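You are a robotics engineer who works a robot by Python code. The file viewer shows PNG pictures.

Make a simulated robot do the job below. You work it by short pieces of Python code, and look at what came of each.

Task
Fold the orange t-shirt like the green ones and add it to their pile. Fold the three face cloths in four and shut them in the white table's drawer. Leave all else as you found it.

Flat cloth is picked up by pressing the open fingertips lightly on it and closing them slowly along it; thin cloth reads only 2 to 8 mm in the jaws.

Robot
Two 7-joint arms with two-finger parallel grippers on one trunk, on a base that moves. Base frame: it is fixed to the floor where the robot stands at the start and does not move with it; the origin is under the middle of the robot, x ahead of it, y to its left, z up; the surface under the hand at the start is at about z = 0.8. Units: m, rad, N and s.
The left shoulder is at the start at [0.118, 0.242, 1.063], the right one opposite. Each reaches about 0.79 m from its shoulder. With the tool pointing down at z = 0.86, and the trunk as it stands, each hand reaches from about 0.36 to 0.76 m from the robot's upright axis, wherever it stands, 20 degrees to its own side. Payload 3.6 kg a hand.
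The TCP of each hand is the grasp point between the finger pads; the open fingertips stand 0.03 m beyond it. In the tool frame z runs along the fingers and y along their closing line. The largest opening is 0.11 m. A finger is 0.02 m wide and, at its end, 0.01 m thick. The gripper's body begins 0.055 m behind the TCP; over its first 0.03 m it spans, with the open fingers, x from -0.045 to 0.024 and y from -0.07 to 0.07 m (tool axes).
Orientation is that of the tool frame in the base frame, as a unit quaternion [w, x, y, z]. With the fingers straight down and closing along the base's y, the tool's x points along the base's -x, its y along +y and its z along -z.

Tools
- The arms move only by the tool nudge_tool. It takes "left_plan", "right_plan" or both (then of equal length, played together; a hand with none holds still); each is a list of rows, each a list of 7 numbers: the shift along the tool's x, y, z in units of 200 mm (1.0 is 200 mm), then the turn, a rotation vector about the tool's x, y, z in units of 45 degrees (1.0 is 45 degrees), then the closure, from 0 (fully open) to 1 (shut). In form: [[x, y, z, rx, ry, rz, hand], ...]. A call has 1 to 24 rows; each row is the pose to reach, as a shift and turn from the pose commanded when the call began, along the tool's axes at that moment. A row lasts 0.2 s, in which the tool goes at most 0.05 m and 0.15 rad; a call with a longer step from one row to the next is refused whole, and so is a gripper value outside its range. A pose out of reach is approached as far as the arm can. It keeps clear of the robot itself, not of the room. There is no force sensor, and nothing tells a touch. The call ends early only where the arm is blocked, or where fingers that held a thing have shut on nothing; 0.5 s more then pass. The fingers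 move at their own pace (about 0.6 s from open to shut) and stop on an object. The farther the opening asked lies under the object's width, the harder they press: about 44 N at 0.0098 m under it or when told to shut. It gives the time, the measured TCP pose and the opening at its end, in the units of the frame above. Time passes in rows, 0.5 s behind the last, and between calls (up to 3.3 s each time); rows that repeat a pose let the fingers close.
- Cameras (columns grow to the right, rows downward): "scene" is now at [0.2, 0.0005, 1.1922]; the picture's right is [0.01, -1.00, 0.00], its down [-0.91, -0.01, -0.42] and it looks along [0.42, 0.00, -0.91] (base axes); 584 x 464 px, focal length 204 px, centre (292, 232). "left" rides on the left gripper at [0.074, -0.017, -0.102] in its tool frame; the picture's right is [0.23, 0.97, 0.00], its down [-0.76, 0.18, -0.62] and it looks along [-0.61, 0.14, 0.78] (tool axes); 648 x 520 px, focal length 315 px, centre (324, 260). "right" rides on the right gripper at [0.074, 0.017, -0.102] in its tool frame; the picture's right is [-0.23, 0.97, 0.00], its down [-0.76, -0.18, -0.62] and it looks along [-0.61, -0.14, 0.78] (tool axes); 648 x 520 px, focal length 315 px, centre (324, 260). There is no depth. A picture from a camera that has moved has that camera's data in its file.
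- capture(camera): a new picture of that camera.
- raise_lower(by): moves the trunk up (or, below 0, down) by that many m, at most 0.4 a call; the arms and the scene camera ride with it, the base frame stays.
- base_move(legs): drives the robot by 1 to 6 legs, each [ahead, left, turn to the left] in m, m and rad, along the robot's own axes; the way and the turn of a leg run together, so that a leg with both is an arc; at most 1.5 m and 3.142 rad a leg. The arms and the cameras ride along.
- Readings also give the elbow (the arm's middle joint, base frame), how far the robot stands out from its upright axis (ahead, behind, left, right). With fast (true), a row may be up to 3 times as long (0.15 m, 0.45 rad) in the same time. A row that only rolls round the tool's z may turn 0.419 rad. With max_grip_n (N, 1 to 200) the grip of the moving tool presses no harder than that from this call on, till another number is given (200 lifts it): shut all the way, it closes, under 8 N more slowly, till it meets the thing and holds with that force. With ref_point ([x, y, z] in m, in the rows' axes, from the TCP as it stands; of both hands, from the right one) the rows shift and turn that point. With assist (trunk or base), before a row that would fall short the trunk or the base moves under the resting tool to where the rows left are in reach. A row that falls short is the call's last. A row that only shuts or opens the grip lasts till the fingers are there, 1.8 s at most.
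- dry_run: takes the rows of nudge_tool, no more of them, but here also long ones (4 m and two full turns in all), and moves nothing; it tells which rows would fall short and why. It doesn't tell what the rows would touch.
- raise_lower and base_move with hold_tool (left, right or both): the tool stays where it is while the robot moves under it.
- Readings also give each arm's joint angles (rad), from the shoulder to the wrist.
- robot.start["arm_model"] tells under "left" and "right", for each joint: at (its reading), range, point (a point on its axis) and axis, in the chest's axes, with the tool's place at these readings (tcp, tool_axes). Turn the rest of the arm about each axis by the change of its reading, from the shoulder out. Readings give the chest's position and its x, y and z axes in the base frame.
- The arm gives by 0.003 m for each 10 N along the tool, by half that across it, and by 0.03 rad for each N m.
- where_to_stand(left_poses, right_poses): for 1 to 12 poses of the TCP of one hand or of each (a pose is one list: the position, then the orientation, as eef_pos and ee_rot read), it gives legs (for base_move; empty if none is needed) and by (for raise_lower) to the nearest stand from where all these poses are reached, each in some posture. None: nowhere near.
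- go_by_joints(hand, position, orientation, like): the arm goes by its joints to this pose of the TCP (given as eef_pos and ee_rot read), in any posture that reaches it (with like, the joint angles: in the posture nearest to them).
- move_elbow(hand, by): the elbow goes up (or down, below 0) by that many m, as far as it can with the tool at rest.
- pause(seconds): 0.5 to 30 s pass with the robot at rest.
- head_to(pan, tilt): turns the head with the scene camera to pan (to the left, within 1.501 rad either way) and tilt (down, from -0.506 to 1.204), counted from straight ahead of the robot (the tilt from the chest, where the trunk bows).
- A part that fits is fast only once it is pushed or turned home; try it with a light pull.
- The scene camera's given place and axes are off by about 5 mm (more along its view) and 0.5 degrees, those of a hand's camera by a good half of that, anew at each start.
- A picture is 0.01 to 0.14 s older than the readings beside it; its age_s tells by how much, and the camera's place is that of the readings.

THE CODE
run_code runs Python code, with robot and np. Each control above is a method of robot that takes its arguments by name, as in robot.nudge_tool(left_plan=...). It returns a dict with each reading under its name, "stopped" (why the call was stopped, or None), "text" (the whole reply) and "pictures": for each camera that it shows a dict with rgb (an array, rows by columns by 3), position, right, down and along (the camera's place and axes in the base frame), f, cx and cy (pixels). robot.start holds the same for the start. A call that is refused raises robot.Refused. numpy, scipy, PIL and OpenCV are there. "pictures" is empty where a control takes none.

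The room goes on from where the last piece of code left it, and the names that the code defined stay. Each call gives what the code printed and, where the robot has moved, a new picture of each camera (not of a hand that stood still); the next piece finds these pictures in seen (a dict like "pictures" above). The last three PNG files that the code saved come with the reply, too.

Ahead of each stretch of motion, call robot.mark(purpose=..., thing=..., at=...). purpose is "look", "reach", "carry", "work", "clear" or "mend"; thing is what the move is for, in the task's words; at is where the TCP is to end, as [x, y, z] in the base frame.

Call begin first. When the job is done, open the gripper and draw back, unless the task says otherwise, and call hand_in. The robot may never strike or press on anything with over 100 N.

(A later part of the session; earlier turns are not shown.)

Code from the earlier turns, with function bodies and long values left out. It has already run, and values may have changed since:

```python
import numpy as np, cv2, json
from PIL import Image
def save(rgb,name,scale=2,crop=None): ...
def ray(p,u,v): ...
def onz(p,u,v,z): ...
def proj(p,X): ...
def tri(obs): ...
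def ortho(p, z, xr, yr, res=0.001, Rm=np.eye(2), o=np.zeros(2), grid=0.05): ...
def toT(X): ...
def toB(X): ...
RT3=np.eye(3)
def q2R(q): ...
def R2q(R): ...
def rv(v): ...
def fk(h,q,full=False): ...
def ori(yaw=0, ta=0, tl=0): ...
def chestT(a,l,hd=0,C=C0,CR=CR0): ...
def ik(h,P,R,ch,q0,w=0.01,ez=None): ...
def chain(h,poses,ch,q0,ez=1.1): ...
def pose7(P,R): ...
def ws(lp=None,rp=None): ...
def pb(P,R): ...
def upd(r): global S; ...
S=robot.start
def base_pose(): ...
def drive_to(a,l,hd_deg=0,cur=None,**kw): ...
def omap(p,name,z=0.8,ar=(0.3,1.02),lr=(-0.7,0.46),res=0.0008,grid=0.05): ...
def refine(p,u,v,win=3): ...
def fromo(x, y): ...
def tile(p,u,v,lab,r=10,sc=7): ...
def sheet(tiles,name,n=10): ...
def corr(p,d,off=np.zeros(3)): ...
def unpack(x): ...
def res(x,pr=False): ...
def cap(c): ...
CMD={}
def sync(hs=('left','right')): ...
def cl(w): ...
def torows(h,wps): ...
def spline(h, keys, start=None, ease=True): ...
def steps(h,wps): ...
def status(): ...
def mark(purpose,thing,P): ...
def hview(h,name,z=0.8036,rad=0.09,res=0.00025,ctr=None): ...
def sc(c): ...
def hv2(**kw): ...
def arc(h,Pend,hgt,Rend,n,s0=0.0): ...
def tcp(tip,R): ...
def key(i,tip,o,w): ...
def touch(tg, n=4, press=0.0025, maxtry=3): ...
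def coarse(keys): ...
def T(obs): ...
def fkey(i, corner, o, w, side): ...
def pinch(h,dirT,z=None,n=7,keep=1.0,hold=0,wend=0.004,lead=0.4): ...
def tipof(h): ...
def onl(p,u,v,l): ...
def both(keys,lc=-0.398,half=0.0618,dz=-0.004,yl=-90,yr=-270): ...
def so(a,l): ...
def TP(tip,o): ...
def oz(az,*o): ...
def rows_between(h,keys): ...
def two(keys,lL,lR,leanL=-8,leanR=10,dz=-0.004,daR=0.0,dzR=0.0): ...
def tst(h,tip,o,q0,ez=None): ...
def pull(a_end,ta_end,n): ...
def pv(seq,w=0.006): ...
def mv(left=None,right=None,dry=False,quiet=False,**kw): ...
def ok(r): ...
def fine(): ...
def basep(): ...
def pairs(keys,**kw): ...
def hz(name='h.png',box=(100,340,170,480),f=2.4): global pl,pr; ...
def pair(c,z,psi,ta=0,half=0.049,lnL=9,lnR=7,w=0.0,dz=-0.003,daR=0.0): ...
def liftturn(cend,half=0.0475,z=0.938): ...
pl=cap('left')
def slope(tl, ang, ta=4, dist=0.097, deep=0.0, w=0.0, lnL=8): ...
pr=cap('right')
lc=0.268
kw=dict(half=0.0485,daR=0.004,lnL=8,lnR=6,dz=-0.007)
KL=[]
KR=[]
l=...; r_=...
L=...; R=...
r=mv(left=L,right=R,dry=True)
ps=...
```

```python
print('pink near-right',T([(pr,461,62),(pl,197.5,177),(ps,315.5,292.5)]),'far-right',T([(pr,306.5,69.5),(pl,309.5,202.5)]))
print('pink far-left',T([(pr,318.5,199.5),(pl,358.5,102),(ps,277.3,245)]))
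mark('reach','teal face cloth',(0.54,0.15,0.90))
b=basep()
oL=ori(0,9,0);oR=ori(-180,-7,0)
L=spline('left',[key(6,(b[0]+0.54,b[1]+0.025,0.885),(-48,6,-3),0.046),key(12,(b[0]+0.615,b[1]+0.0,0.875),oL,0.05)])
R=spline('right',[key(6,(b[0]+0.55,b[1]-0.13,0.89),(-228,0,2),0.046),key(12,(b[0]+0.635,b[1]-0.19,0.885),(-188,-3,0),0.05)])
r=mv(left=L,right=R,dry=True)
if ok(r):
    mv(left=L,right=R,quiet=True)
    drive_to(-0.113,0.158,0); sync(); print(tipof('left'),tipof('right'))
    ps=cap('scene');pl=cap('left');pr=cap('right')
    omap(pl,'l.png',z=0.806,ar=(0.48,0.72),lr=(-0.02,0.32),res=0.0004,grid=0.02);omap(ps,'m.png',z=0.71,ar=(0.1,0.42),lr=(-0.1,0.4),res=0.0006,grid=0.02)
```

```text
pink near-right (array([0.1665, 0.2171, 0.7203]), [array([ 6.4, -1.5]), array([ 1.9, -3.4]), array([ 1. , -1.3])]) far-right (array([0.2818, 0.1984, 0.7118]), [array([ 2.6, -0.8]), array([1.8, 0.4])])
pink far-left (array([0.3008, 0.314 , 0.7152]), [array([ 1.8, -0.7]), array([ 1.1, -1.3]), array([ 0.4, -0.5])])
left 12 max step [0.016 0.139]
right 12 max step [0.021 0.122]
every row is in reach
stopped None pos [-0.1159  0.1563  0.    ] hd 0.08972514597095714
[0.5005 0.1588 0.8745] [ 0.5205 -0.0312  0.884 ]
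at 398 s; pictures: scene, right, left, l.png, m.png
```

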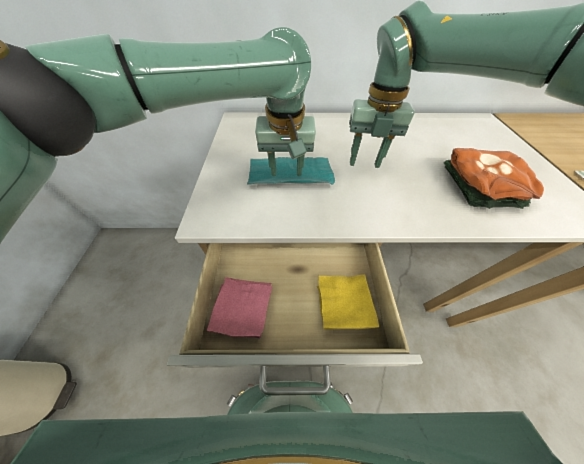

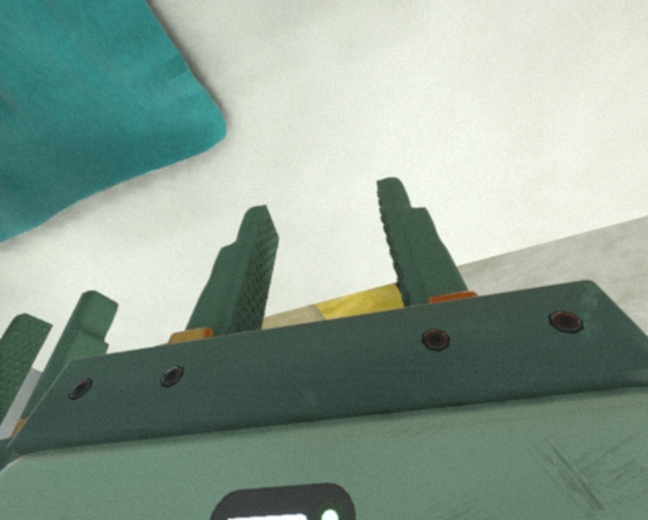

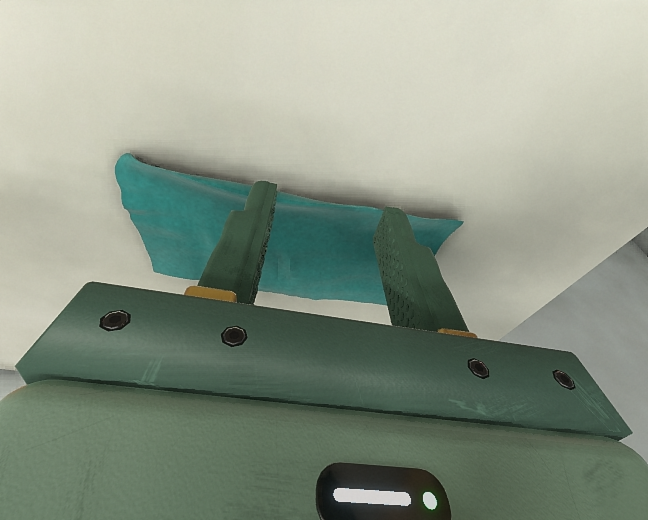

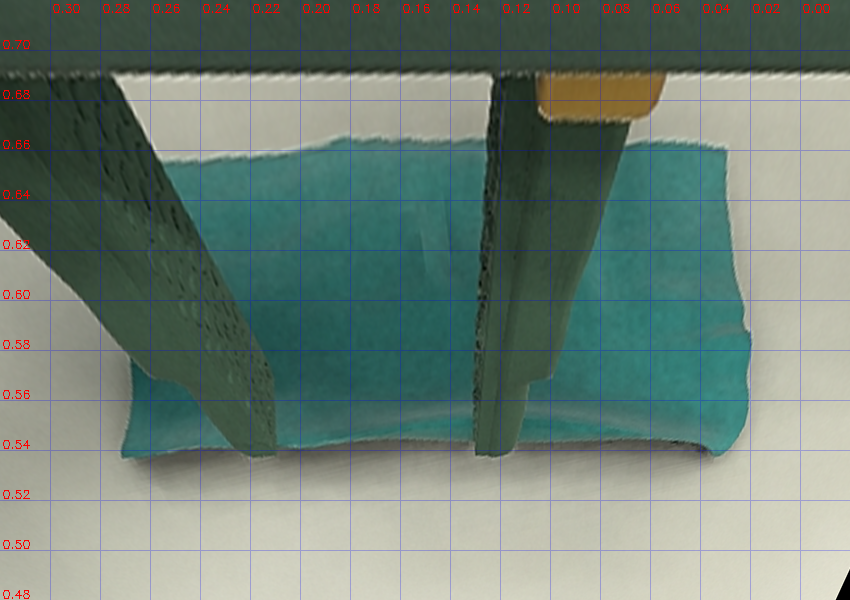

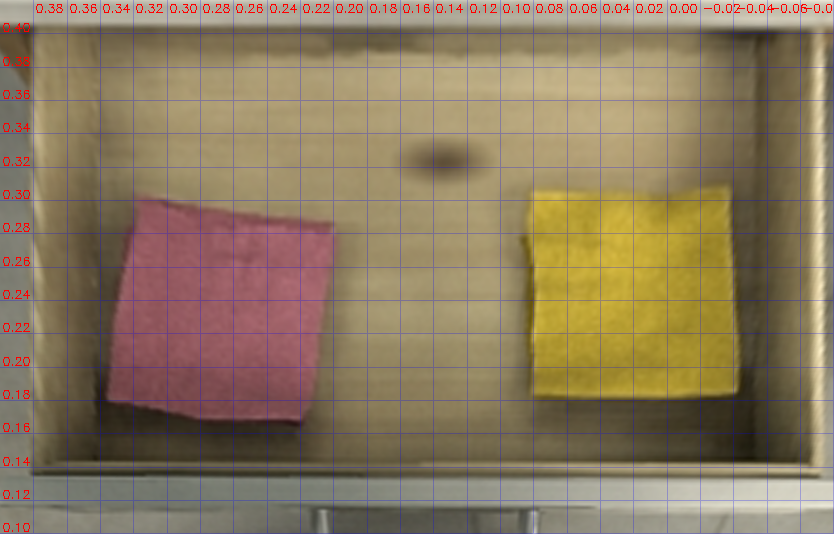

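```python
mark('reach','teal face cloth',(0.55,0.152,0.83))
pL=np.array([0.555,0.152])
L=spline('left',[key(4,(0.548,0.153,0.83),oL,0.05),key(6,(*pL,0.81),oL,0.05)]);L+=spline('left',[key(2,(*pL,0.8008),oL,0.05)],start=L[-1])
r=mv(left=L,dry=True)
if ok(r):
    mv(left=L)
    hview('left','l.png',z=0.804,rad=0.14,res=0.0004)
    zc=toT(S['left_eef_pos'])[2];dv=zc-CMD['left'][0][2]
    if dv>0.0012:
        mark('carry','teal face cloth',(0.415,0.150,0.83))
        P=CMD['left'][0].copy();P[2]=zc-0.002
        L=spline('left',[(10,P+[-0.135,-0.002,0],oL,cl(0.05))])
        R=spline('right',[key(10,(0.525,0.07,0.875),oR,0.05)])
        r=mv(left=L,right=R,dry=True)
        if ok(r):
            mv(left=L,right=R)
            pr=cap('right');omap(pr,'r.png',z=0.802,ar=(0.36,0.6),lr=(-0.02,0.32),res=0.0004,grid=0.02);hview('left','l2.png',z=0.804,rad=0.14,res=0.0004)
```

```text
left 8 max step [0.02  0.001]
every row is in reach
left P [0.5497 0.1518 0.8325] dev mm [-0.6 -0.2  2.1] rot dev [-0.2  0.  -0.2] w 0.0492 q [1.82, -0.068, -1.703, 0.792, 2.007, -1.616, 1.356] elb [0.31 0.35 1.05]
right P [ 0.5215 -0.031   0.9146] dev mm [-0.6  0.2  0.6] rot dev [ 0.  -0.1 -0. ] w 0.0485 q [2.143, 0.419, -1.988, 1.162, -1.712, 1.758, 0.257] elb [ 0.29 -0.19  1.14]
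t 399.7 stopped None chest [-0.0175  0.158   1.0682]
left 10 max step [0.018 0.   ]
right 10 max step [0.013 0.016]
every row is in reach
left P [0.4161 0.1501 0.8325] dev mm [0.8 0.1 2. ] rot dev [-0.2  0.  -0.2] w 0.0492 q [1.944, 0.161, -1.826, 1.595, 1.96, -1.557, 1.904] elb [0.31 0.42 1.09]
right P [0.5285 0.0705 0.9052] dev mm [-0.2  0.5  0.4] rot dev [-0.  -0.3  0.1] w 0.0485 q [2.066, 0.099, -1.979, 0.848, -1.667, 1.855, 0.079] elb [ 0.31 -0.09  1.12]
t 402.3 stopped None chest [-0.0176  0.1582  1.0687]
at 402 s; pictures: scene, right, left, l.png, r.png, l2.png
```

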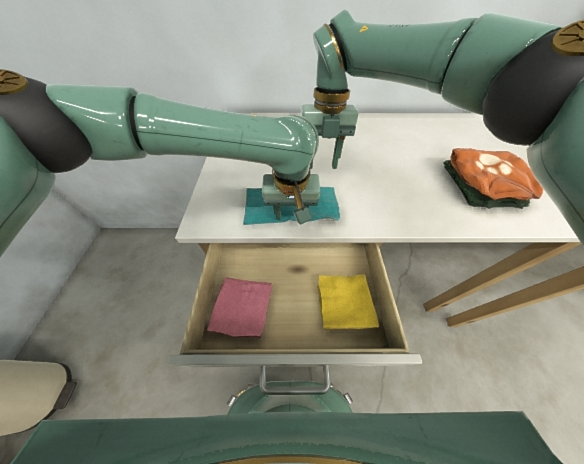

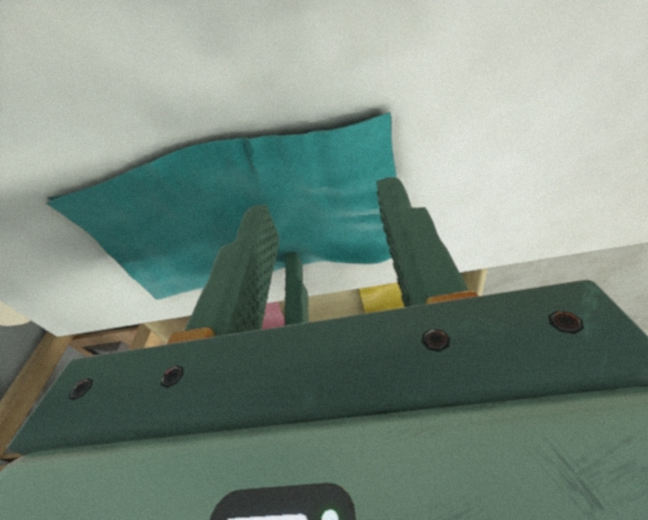

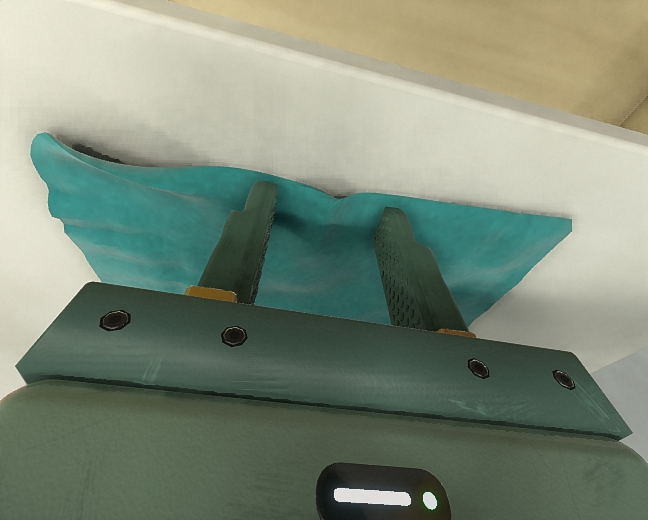

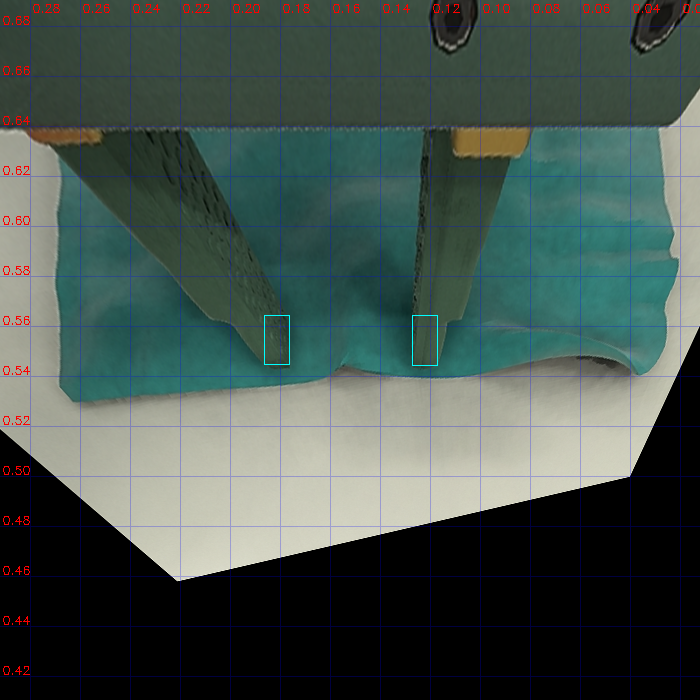

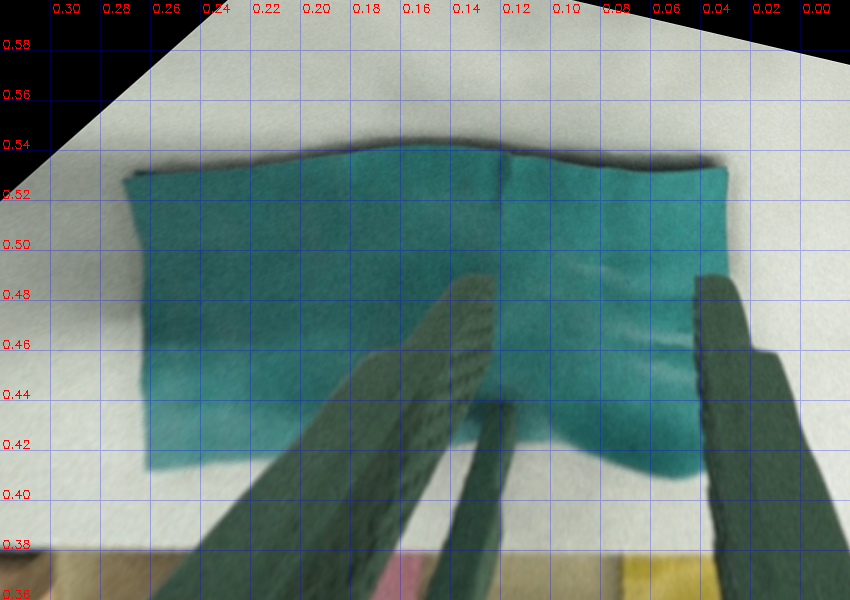

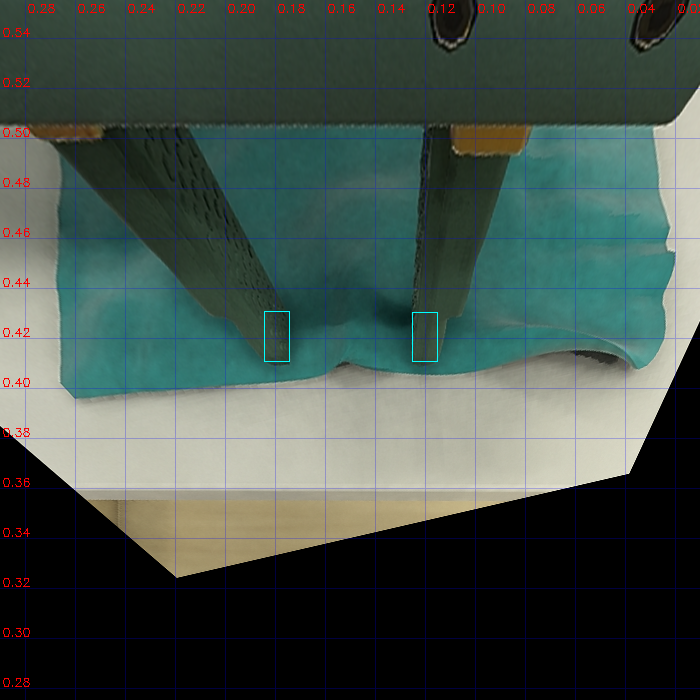

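```python
mark('reach','teal face cloth',(0.526,0.153,0.83))
pR=np.array([0.522,0.153])
R=spline('right',[key(5,(0.524,0.146,0.835),oR,0.05),key(7,(*pR,0.807),oR,0.05)]);R+=spline('right',[key(2,(*pR,0.7978),oR,0.05)],start=R[-1])
r=mv(right=R,dry=True)
if ok(r):
    mv(right=R)
    hview('right','r.png',z=0.801,rad=0.14,res=0.0004)
    zr=toT(S['right_eef_pos'])[2];zl=toT(S['left_eef_pos'])[2]
    if zr-CMD['right'][0][2]>0.0015:
        mark('work','teal face cloth',(0.416,0.15,0.83))
        L=pinch('left',(0,0),z=zl-0.0028,n=4,keep=0); R=pinch('right',(0,0),z=zr-0.003,n=4,keep=0)
        mv(left=L,right=R); hz()
```

```text
right 9 max step [0.022 0.   ]
every row is in reach
left P [0.4153 0.1499 0.8325] dev mm [ 0.  -0.1  2. ] rot dev [-0.1  0.2 -0.2] w 0.0492 q [1.943, 0.161, -1.826, 1.595, 1.96, -1.555, 1.904] elb [0.31 0.42 1.09]
right P [0.525  0.1532 0.8313] dev mm [-0.7  0.2  3.7] rot dev [-0.2 -0.4  0.1] w 0.0488 q [1.868, -0.201, -1.993, 0.475, -1.677, 1.805, 0.065] elb [0.3  0.01 1.06]
t 404.4 stopped None chest [-0.0186  0.1582  1.0691]
left P [0.415  0.1499 0.8329] dev mm [-0.3 -0.1  3.2] rot dev [ 0.  -0.5 -0.2] w 0.003 q [1.946, 0.161, -1.827, 1.604, 1.95, -1.553, 1.913] elb [0.31 0.42 1.09]
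right P [0.5252 0.1536 0.8314] dev mm [-0.4  0.6  3.1] rot dev [ 0.2 -0.4 -0. ] w 0.0026 q [1.868, -0.199, -1.99, 0.473, -1.674, 1.805, 0.063] elb [0.3  0.01 1.06]
t 407.1 stopped None chest [-0.0185  0.1581  1.0689]
at 407 s; pictures: scene, right, left, r.png, h.png
```

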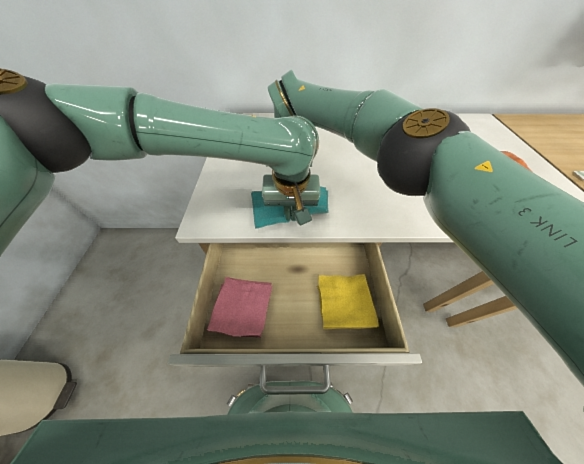

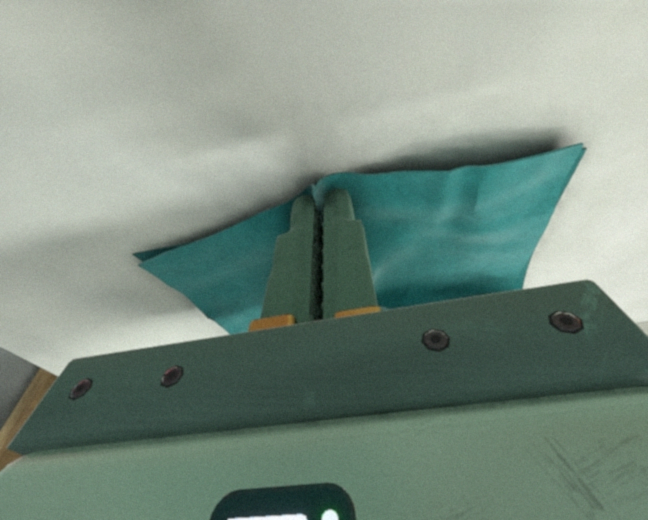

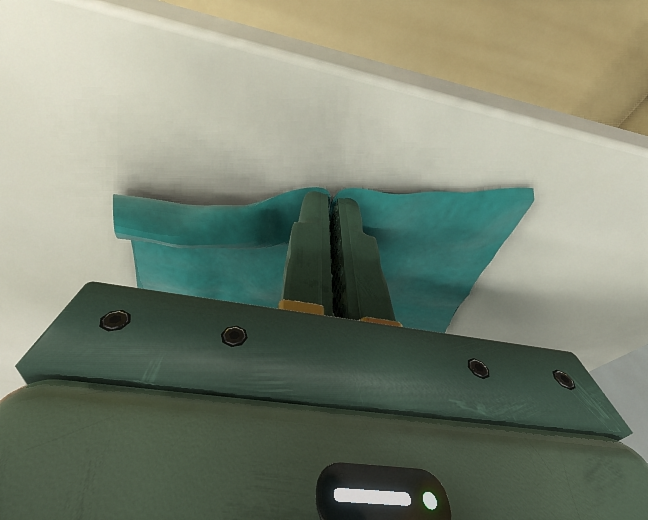

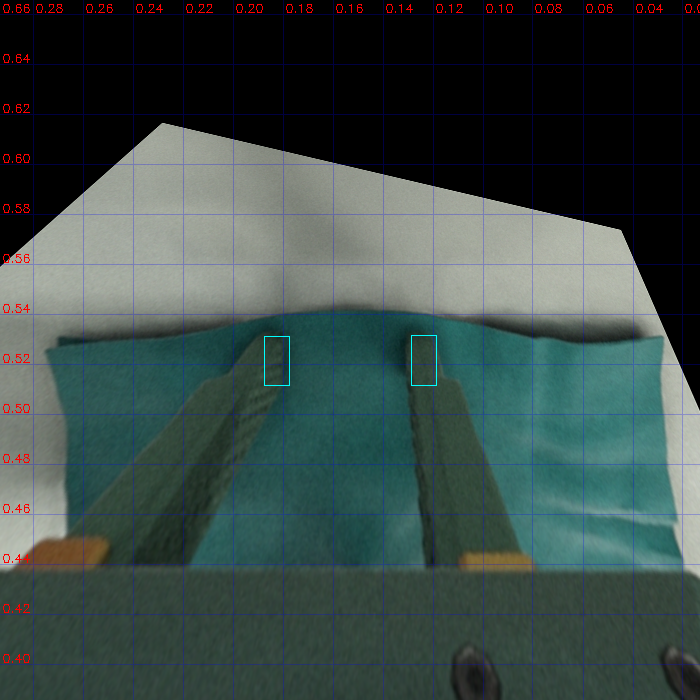

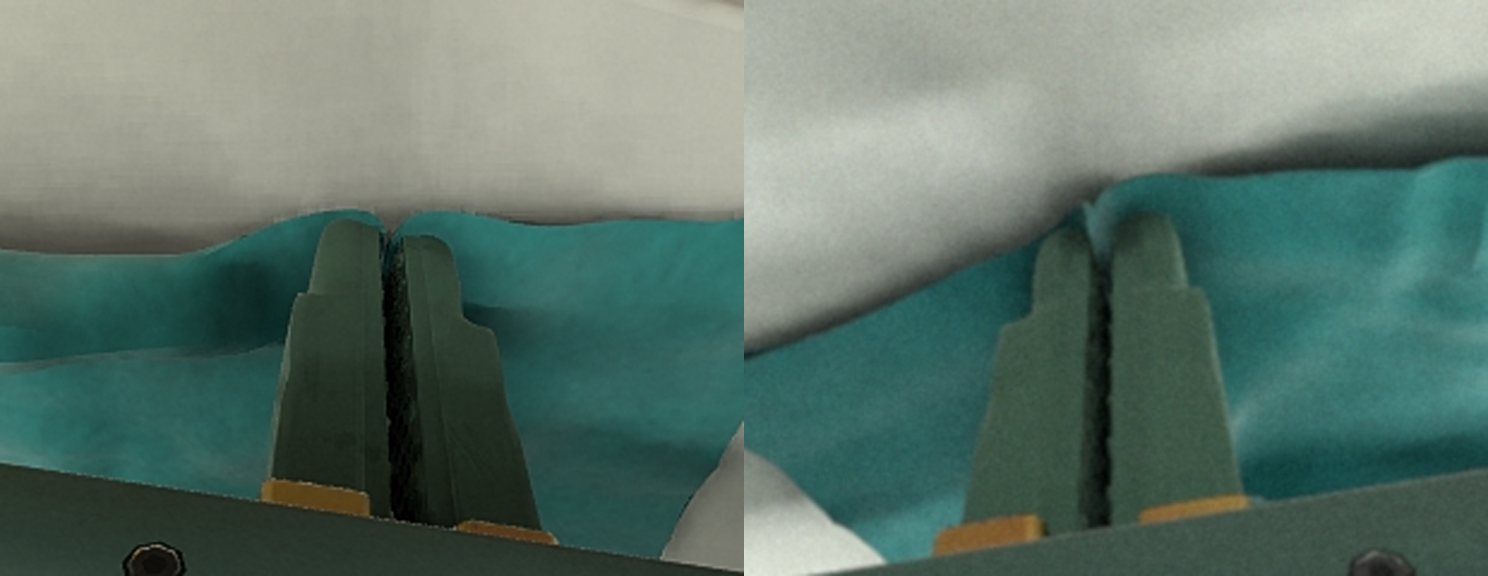

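```python
mark('work','teal face cloth',(0.41,0.195,0.97))
L,R=liftturn((0.415,0.146),half=0.048)
r=mv(left=L,right=R,dry=True)
if ok(r):
    mv(left=L,right=R)
    ps=cap('scene');save(ps['rgb'],'s.png',6,(220,110,370,250));hz(box=(40,340,170,480),f=2.2)
```

```text
left 19 max step [0.022 0.149]
right 19 max step [0.021 0.149]
every row is in reach
left P [0.4128 0.1991 0.9674] dev mm [-0.2  0.4 -0.2] rot dev [-0.2  0.2  0.4] w 0.003 q [1.909, 0.389, -1.358, 1.686, 2.29, -1.991, 0.394] elb [0.3  0.49 1.09]
right P [0.4163 0.095  0.9647] dev mm [-0.6  0.7 -0. ] rot dev [-0.  -0.1  0.2] w 0.0023 q [2.201, 0.442, -1.74, 1.705, -1.778, 1.649, 2.3] elb [ 0.28 -0.19  1.16]
t 411.6 stopped None chest [-0.0171  0.1582  1.0682]
at 412 s; pictures: scene, right, left, s.png, h.png
```

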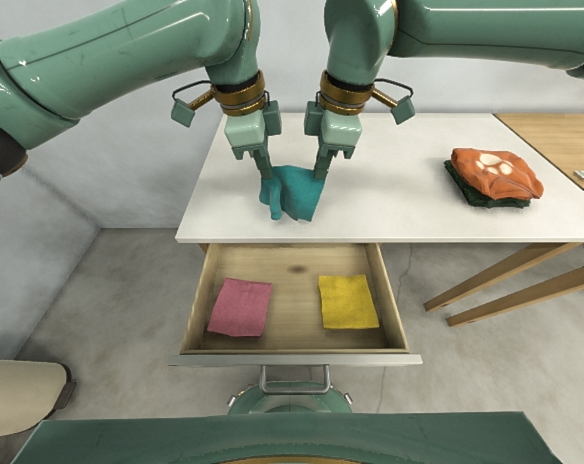

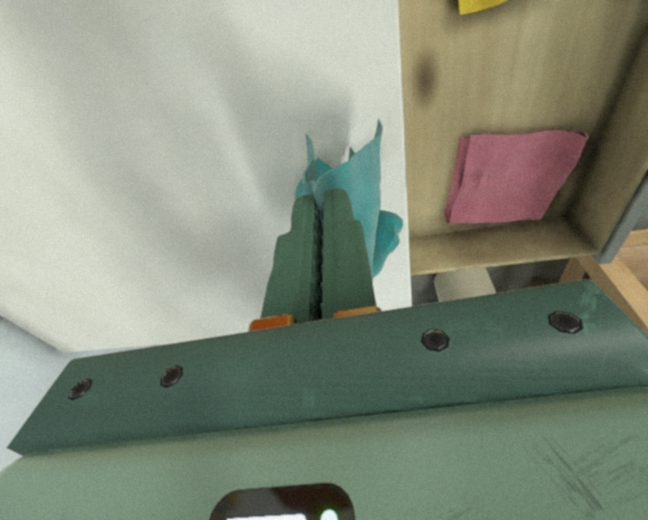

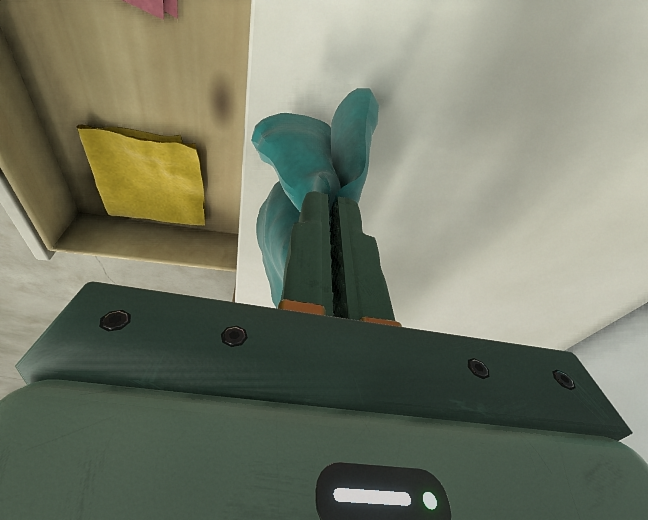

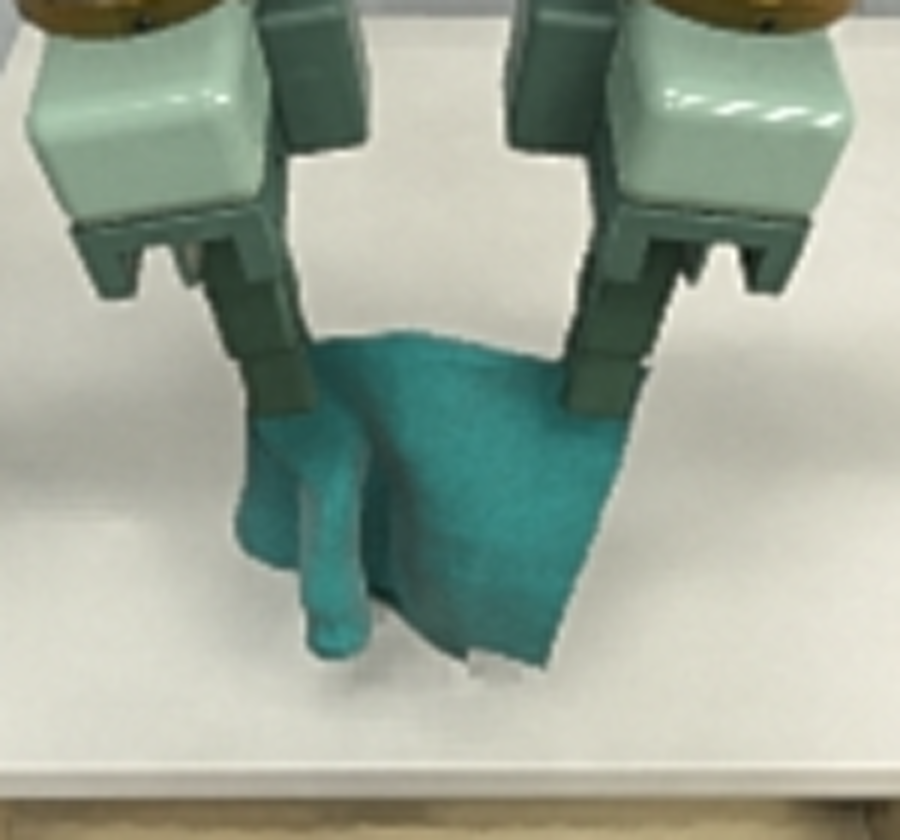

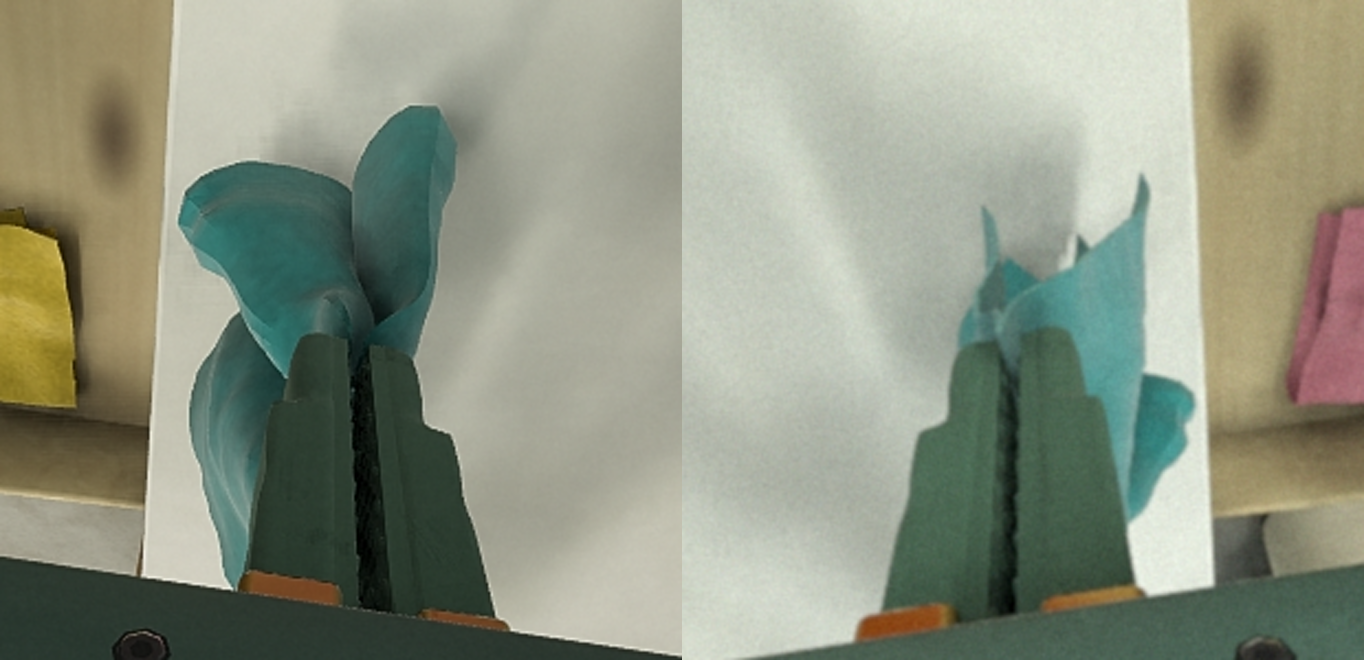

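```python
mark('carry','teal face cloth',(0.32,0.195,0.97))
drive_to(-0.208,0.155,0); sync(); print(tipof('left'),tipof('right'))
mark('mend','teal face cloth',(0.305,0.08,0.91))
tl=tipof('left')
l,r_=slope((0.305,tl[1]-0.008,0.935),28,2,dist=0.097,lnL=0)
L,R=spline('left',[key(8,*l)]),spline('right',[key(8,*r_)])
print([round(float(np.linalg.norm(a[0]+a[1][:,2]*.03-b[0]-b[1][:,2]*.03)),3) for a,b in zip(L,R)])
r=mv(left=L,right=R,dry=True)
if ok(r):
    mv(left=L,right=R)
    ps=cap('scene');save(ps['rgb'],'s.png',7,(230,150,370,270));hz(box=(40,340,170,480),f=2.2)
```

```text
stopped None pos [-0.2031  0.1595  0.    ] hd -0.006308481716255737
[0.3253 0.1919 0.9376] [0.3292 0.0962 0.9347]
[0.095, 0.094, 0.094, 0.094, 0.096, 0.097, 0.098, 0.099]
left 8 max step [0.004 0.02 ]
right 8 max step [0.009 0.063]
every row is in reach
left P [0.3031 0.1832 0.964 ] dev mm [-0.9 -0.7 -1. ] rot dev [-0.1 -0.1  0.1] w 0.003 q [2.012, 0.286, -1.484, 1.655, 2.403, -2.072, 0.513] elb [0.21 0.46 1.12]
right P [0.3089 0.0822 0.9132] dev mm [-0.8  1.5  2.5] rot dev [ 0.1 -0.3  0.2] w 0.0023 q [1.824, 0.764, -1.529, 1.908, -1.649, 1.196, 2.299] elb [ 0.16 -0.28  1.06]
t 415.8 stopped None chest [-0.1074  0.1569  1.0683]
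at 416 s; pictures: scene, right, left, s.png, h.png
```

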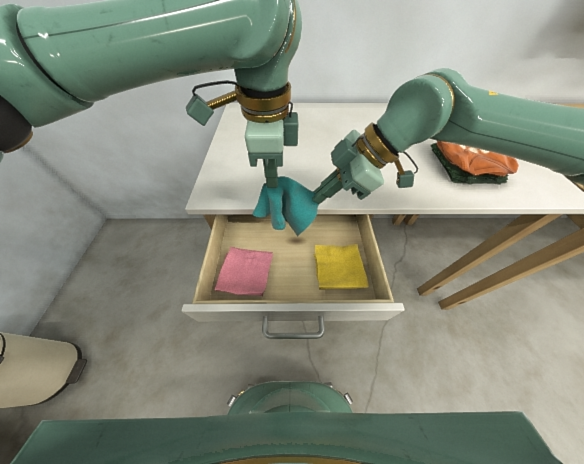

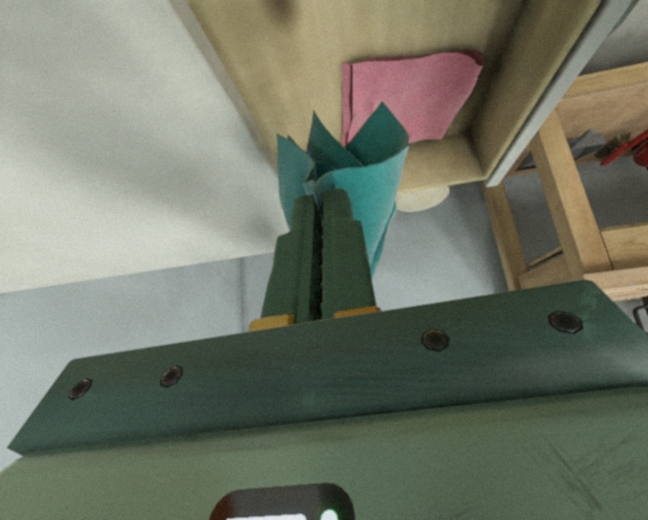

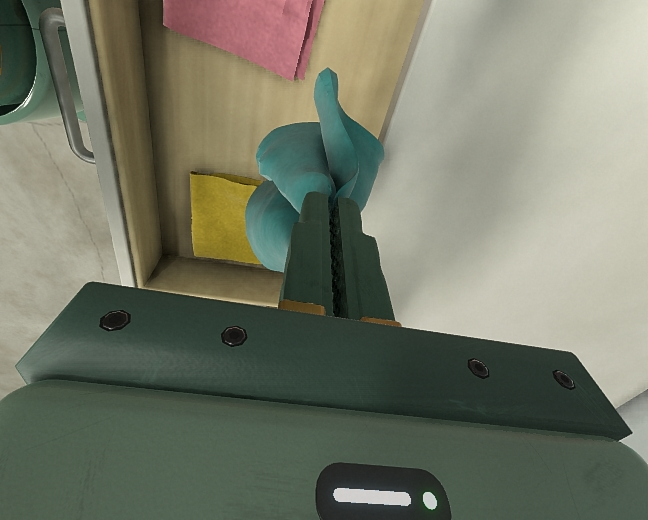

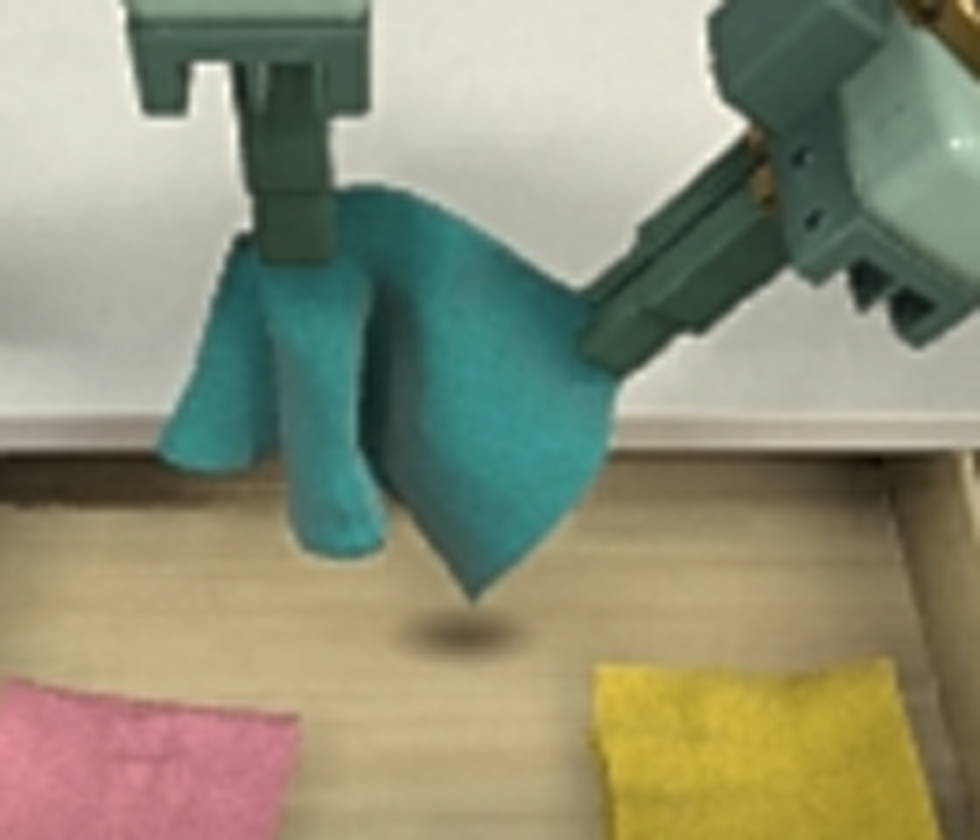

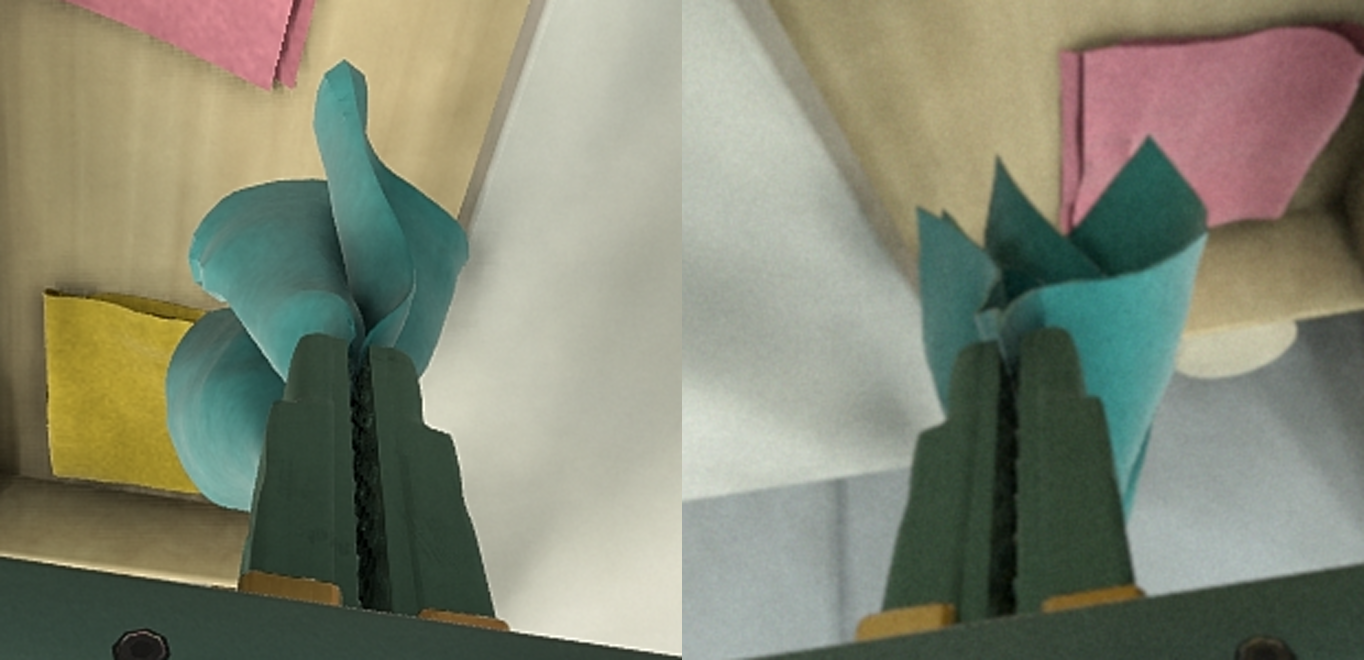

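```python
save(pr['rgb'],'r.png',7,(265,95,415,225))
P,Rr,g=CMD['right'];z_=Rr[:,2]
R=spline('right',[(2,P+0.003*z_,Rr,cl(0.032)),(5,P+0.016*z_+Rr@np.array([-0.003,0.002,0]),Rr,cl(0.036))])
mv(right=R)
ps=cap('scene');save(ps['rgb'],'s.png',8,(240,150,360,260));pr=cap('right');save(pr['rgb'],'r2.png',5,(220,90,440,290))
```

```text
left P [0.3033 0.184  0.9656] dev mm [-0.7  0.1  0.6] rot dev [-0.1 -0.2  0.1] w 0.003 q [2.014, 0.29, -1.482, 1.655, 2.405, -2.073, 0.511] elb [0.21 0.46 1.12]
right P [0.3077 0.0925 0.8995] dev mm [-0.4  0.  -0. ] rot dev [ 0.1 -0.1  0.4] w 0.0363 q [1.799, 0.737, -1.539, 1.906, -1.677, 1.164, 2.33] elb [ 0.16 -0.27  1.05]
t 418.0 stopped None chest [-0.1074  0.1566  1.0683]
at 418 s; pictures: scene, right, r.png, s.png, r2.png
```

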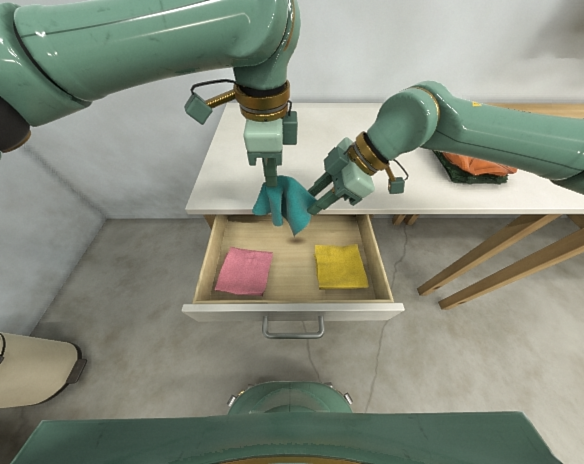

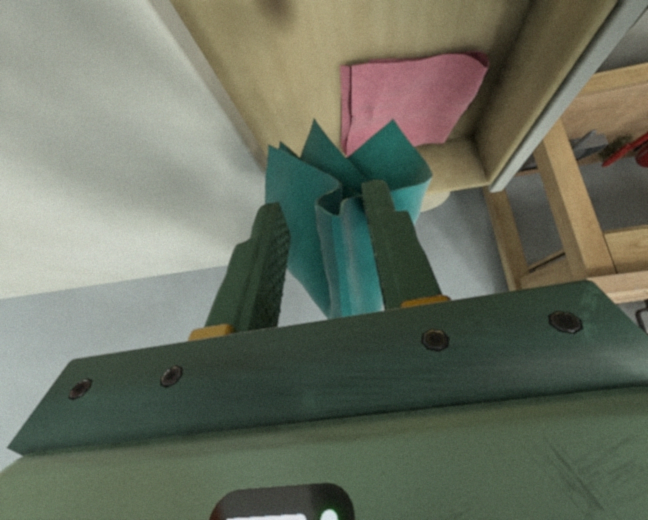

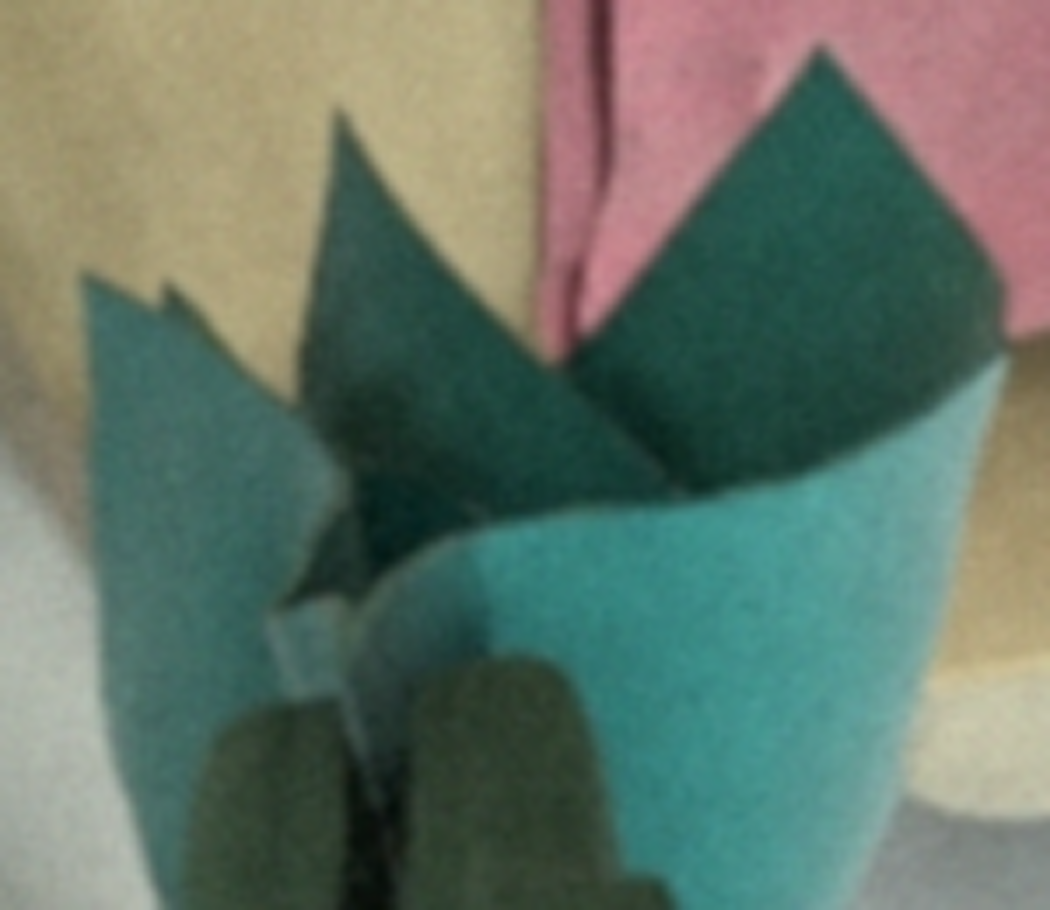

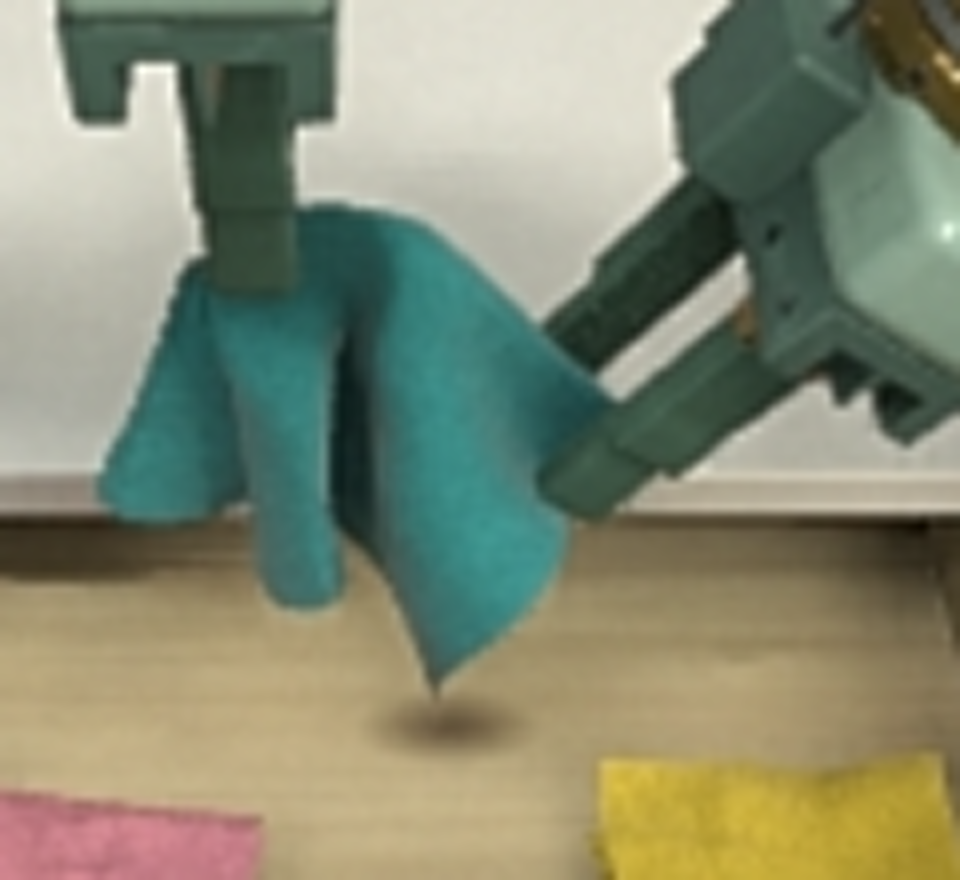

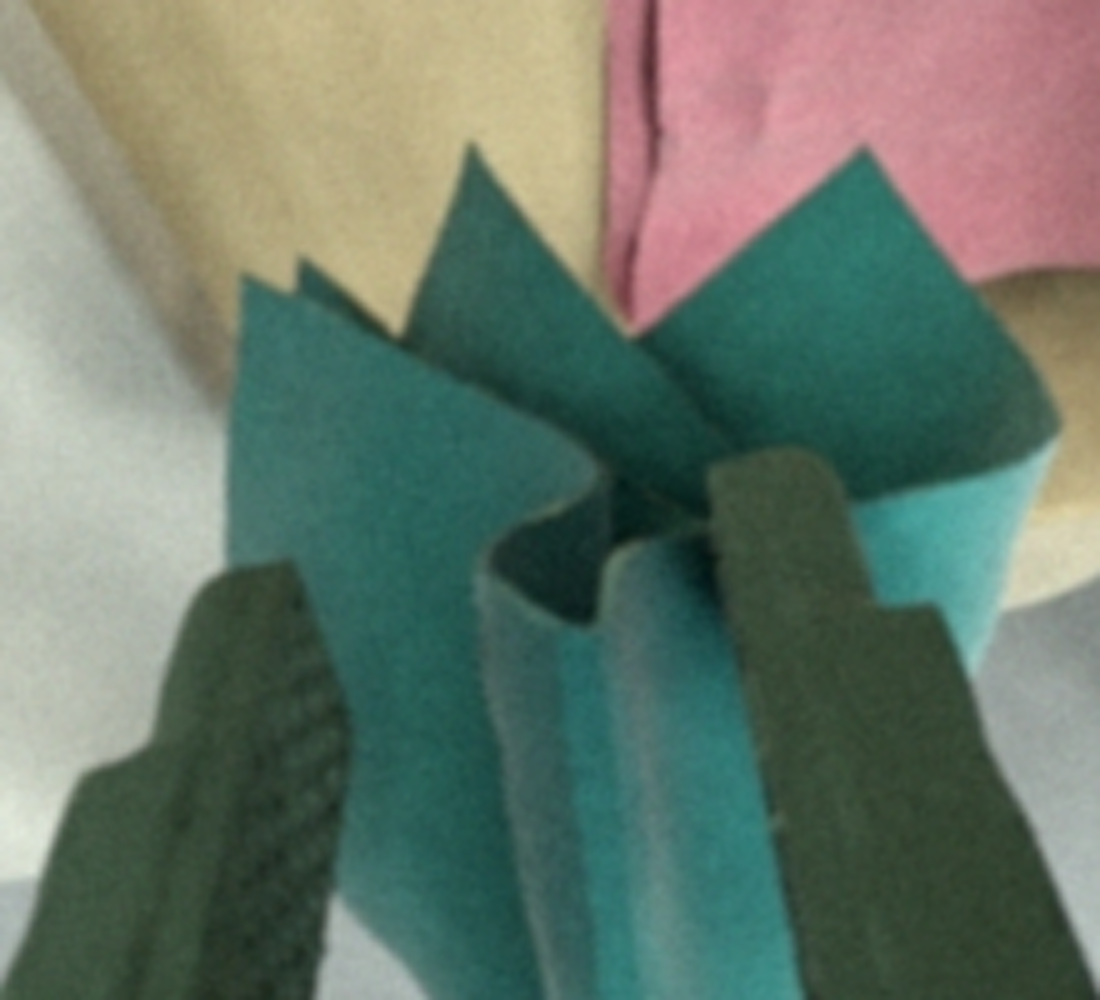

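```python
acc=np.mean([robot.capture(camera='right')['pictures']['right']['rgb'].astype(float) for i in range(10)],0)
im=np.clip((acc[150:240,290:400]/255)**0.6*330-60,0,255).astype(np.uint8)
Image.fromarray(cv2.resize(im,None,fx=10,fy=10,interpolation=cv2.INTER_CUBIC)).save('r.png')
P=toT(S['right_eef_pos']);Rr=RT3.T@q2R(S['right_ee_rot'])
for u,v in[(336,215),(348,188),(317,204)]:
    o,d=ray(pr,u,v);o=toT(o);d=toT(d)
    for s in(0.125,0.135,0.145,0.155,0.165): 
        Y=o+d/np.linalg.norm(d)*s;print((u,v),np.round(Rr.T@(Y-P),4),np.round((proj(ps,toB(Y))-[240,150])*8),round(np.linalg.norm(Y-tipof('left')),4))
```

```text
(336, 215) [0.0081 0.0053 0.0115] [626. 422.] 0.104
(336, 215) [0.0031 0.0045 0.0201] [590. 430.] 0.0982
(336, 215) [-0.0019  0.0037  0.0287] [554. 438.] 0.0931
(336, 215) [-0.0069  0.0028  0.0373] [518. 445.] 0.0888
(336, 215) [-0.0119  0.002   0.0459] [484. 453.] 0.0855
(348, 188) [0.0161 0.0118 0.0161] [639. 462.] 0.1118
(348, 188) [0.0117 0.0115 0.0251] [603. 472.] 0.1071
(348, 188) [0.0074 0.0112 0.0341] [569. 483.] 0.1031
(348, 188) [0.003  0.0109 0.0431] [534. 493.] 0.1
(348, 188) [-0.0014  0.0106  0.0521] [501. 504.] 0.0977
(317, 204) [ 0.0134 -0.0011  0.0136] [633. 415.] 0.1089
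(317, 204) [ 0.0089 -0.0024  0.0224] [598. 423.] 0.1038
(317, 204) [ 0.0043 -0.0038  0.0311] [563. 430.] 0.0994
(317, 204) [-0.0003 -0.0051  0.0399] [529. 437.] 0.0958
(317, 204) [-0.0049 -0.0064  0.0487] [496. 444.] 0.0932
at 418 s; pictures: r.png
```

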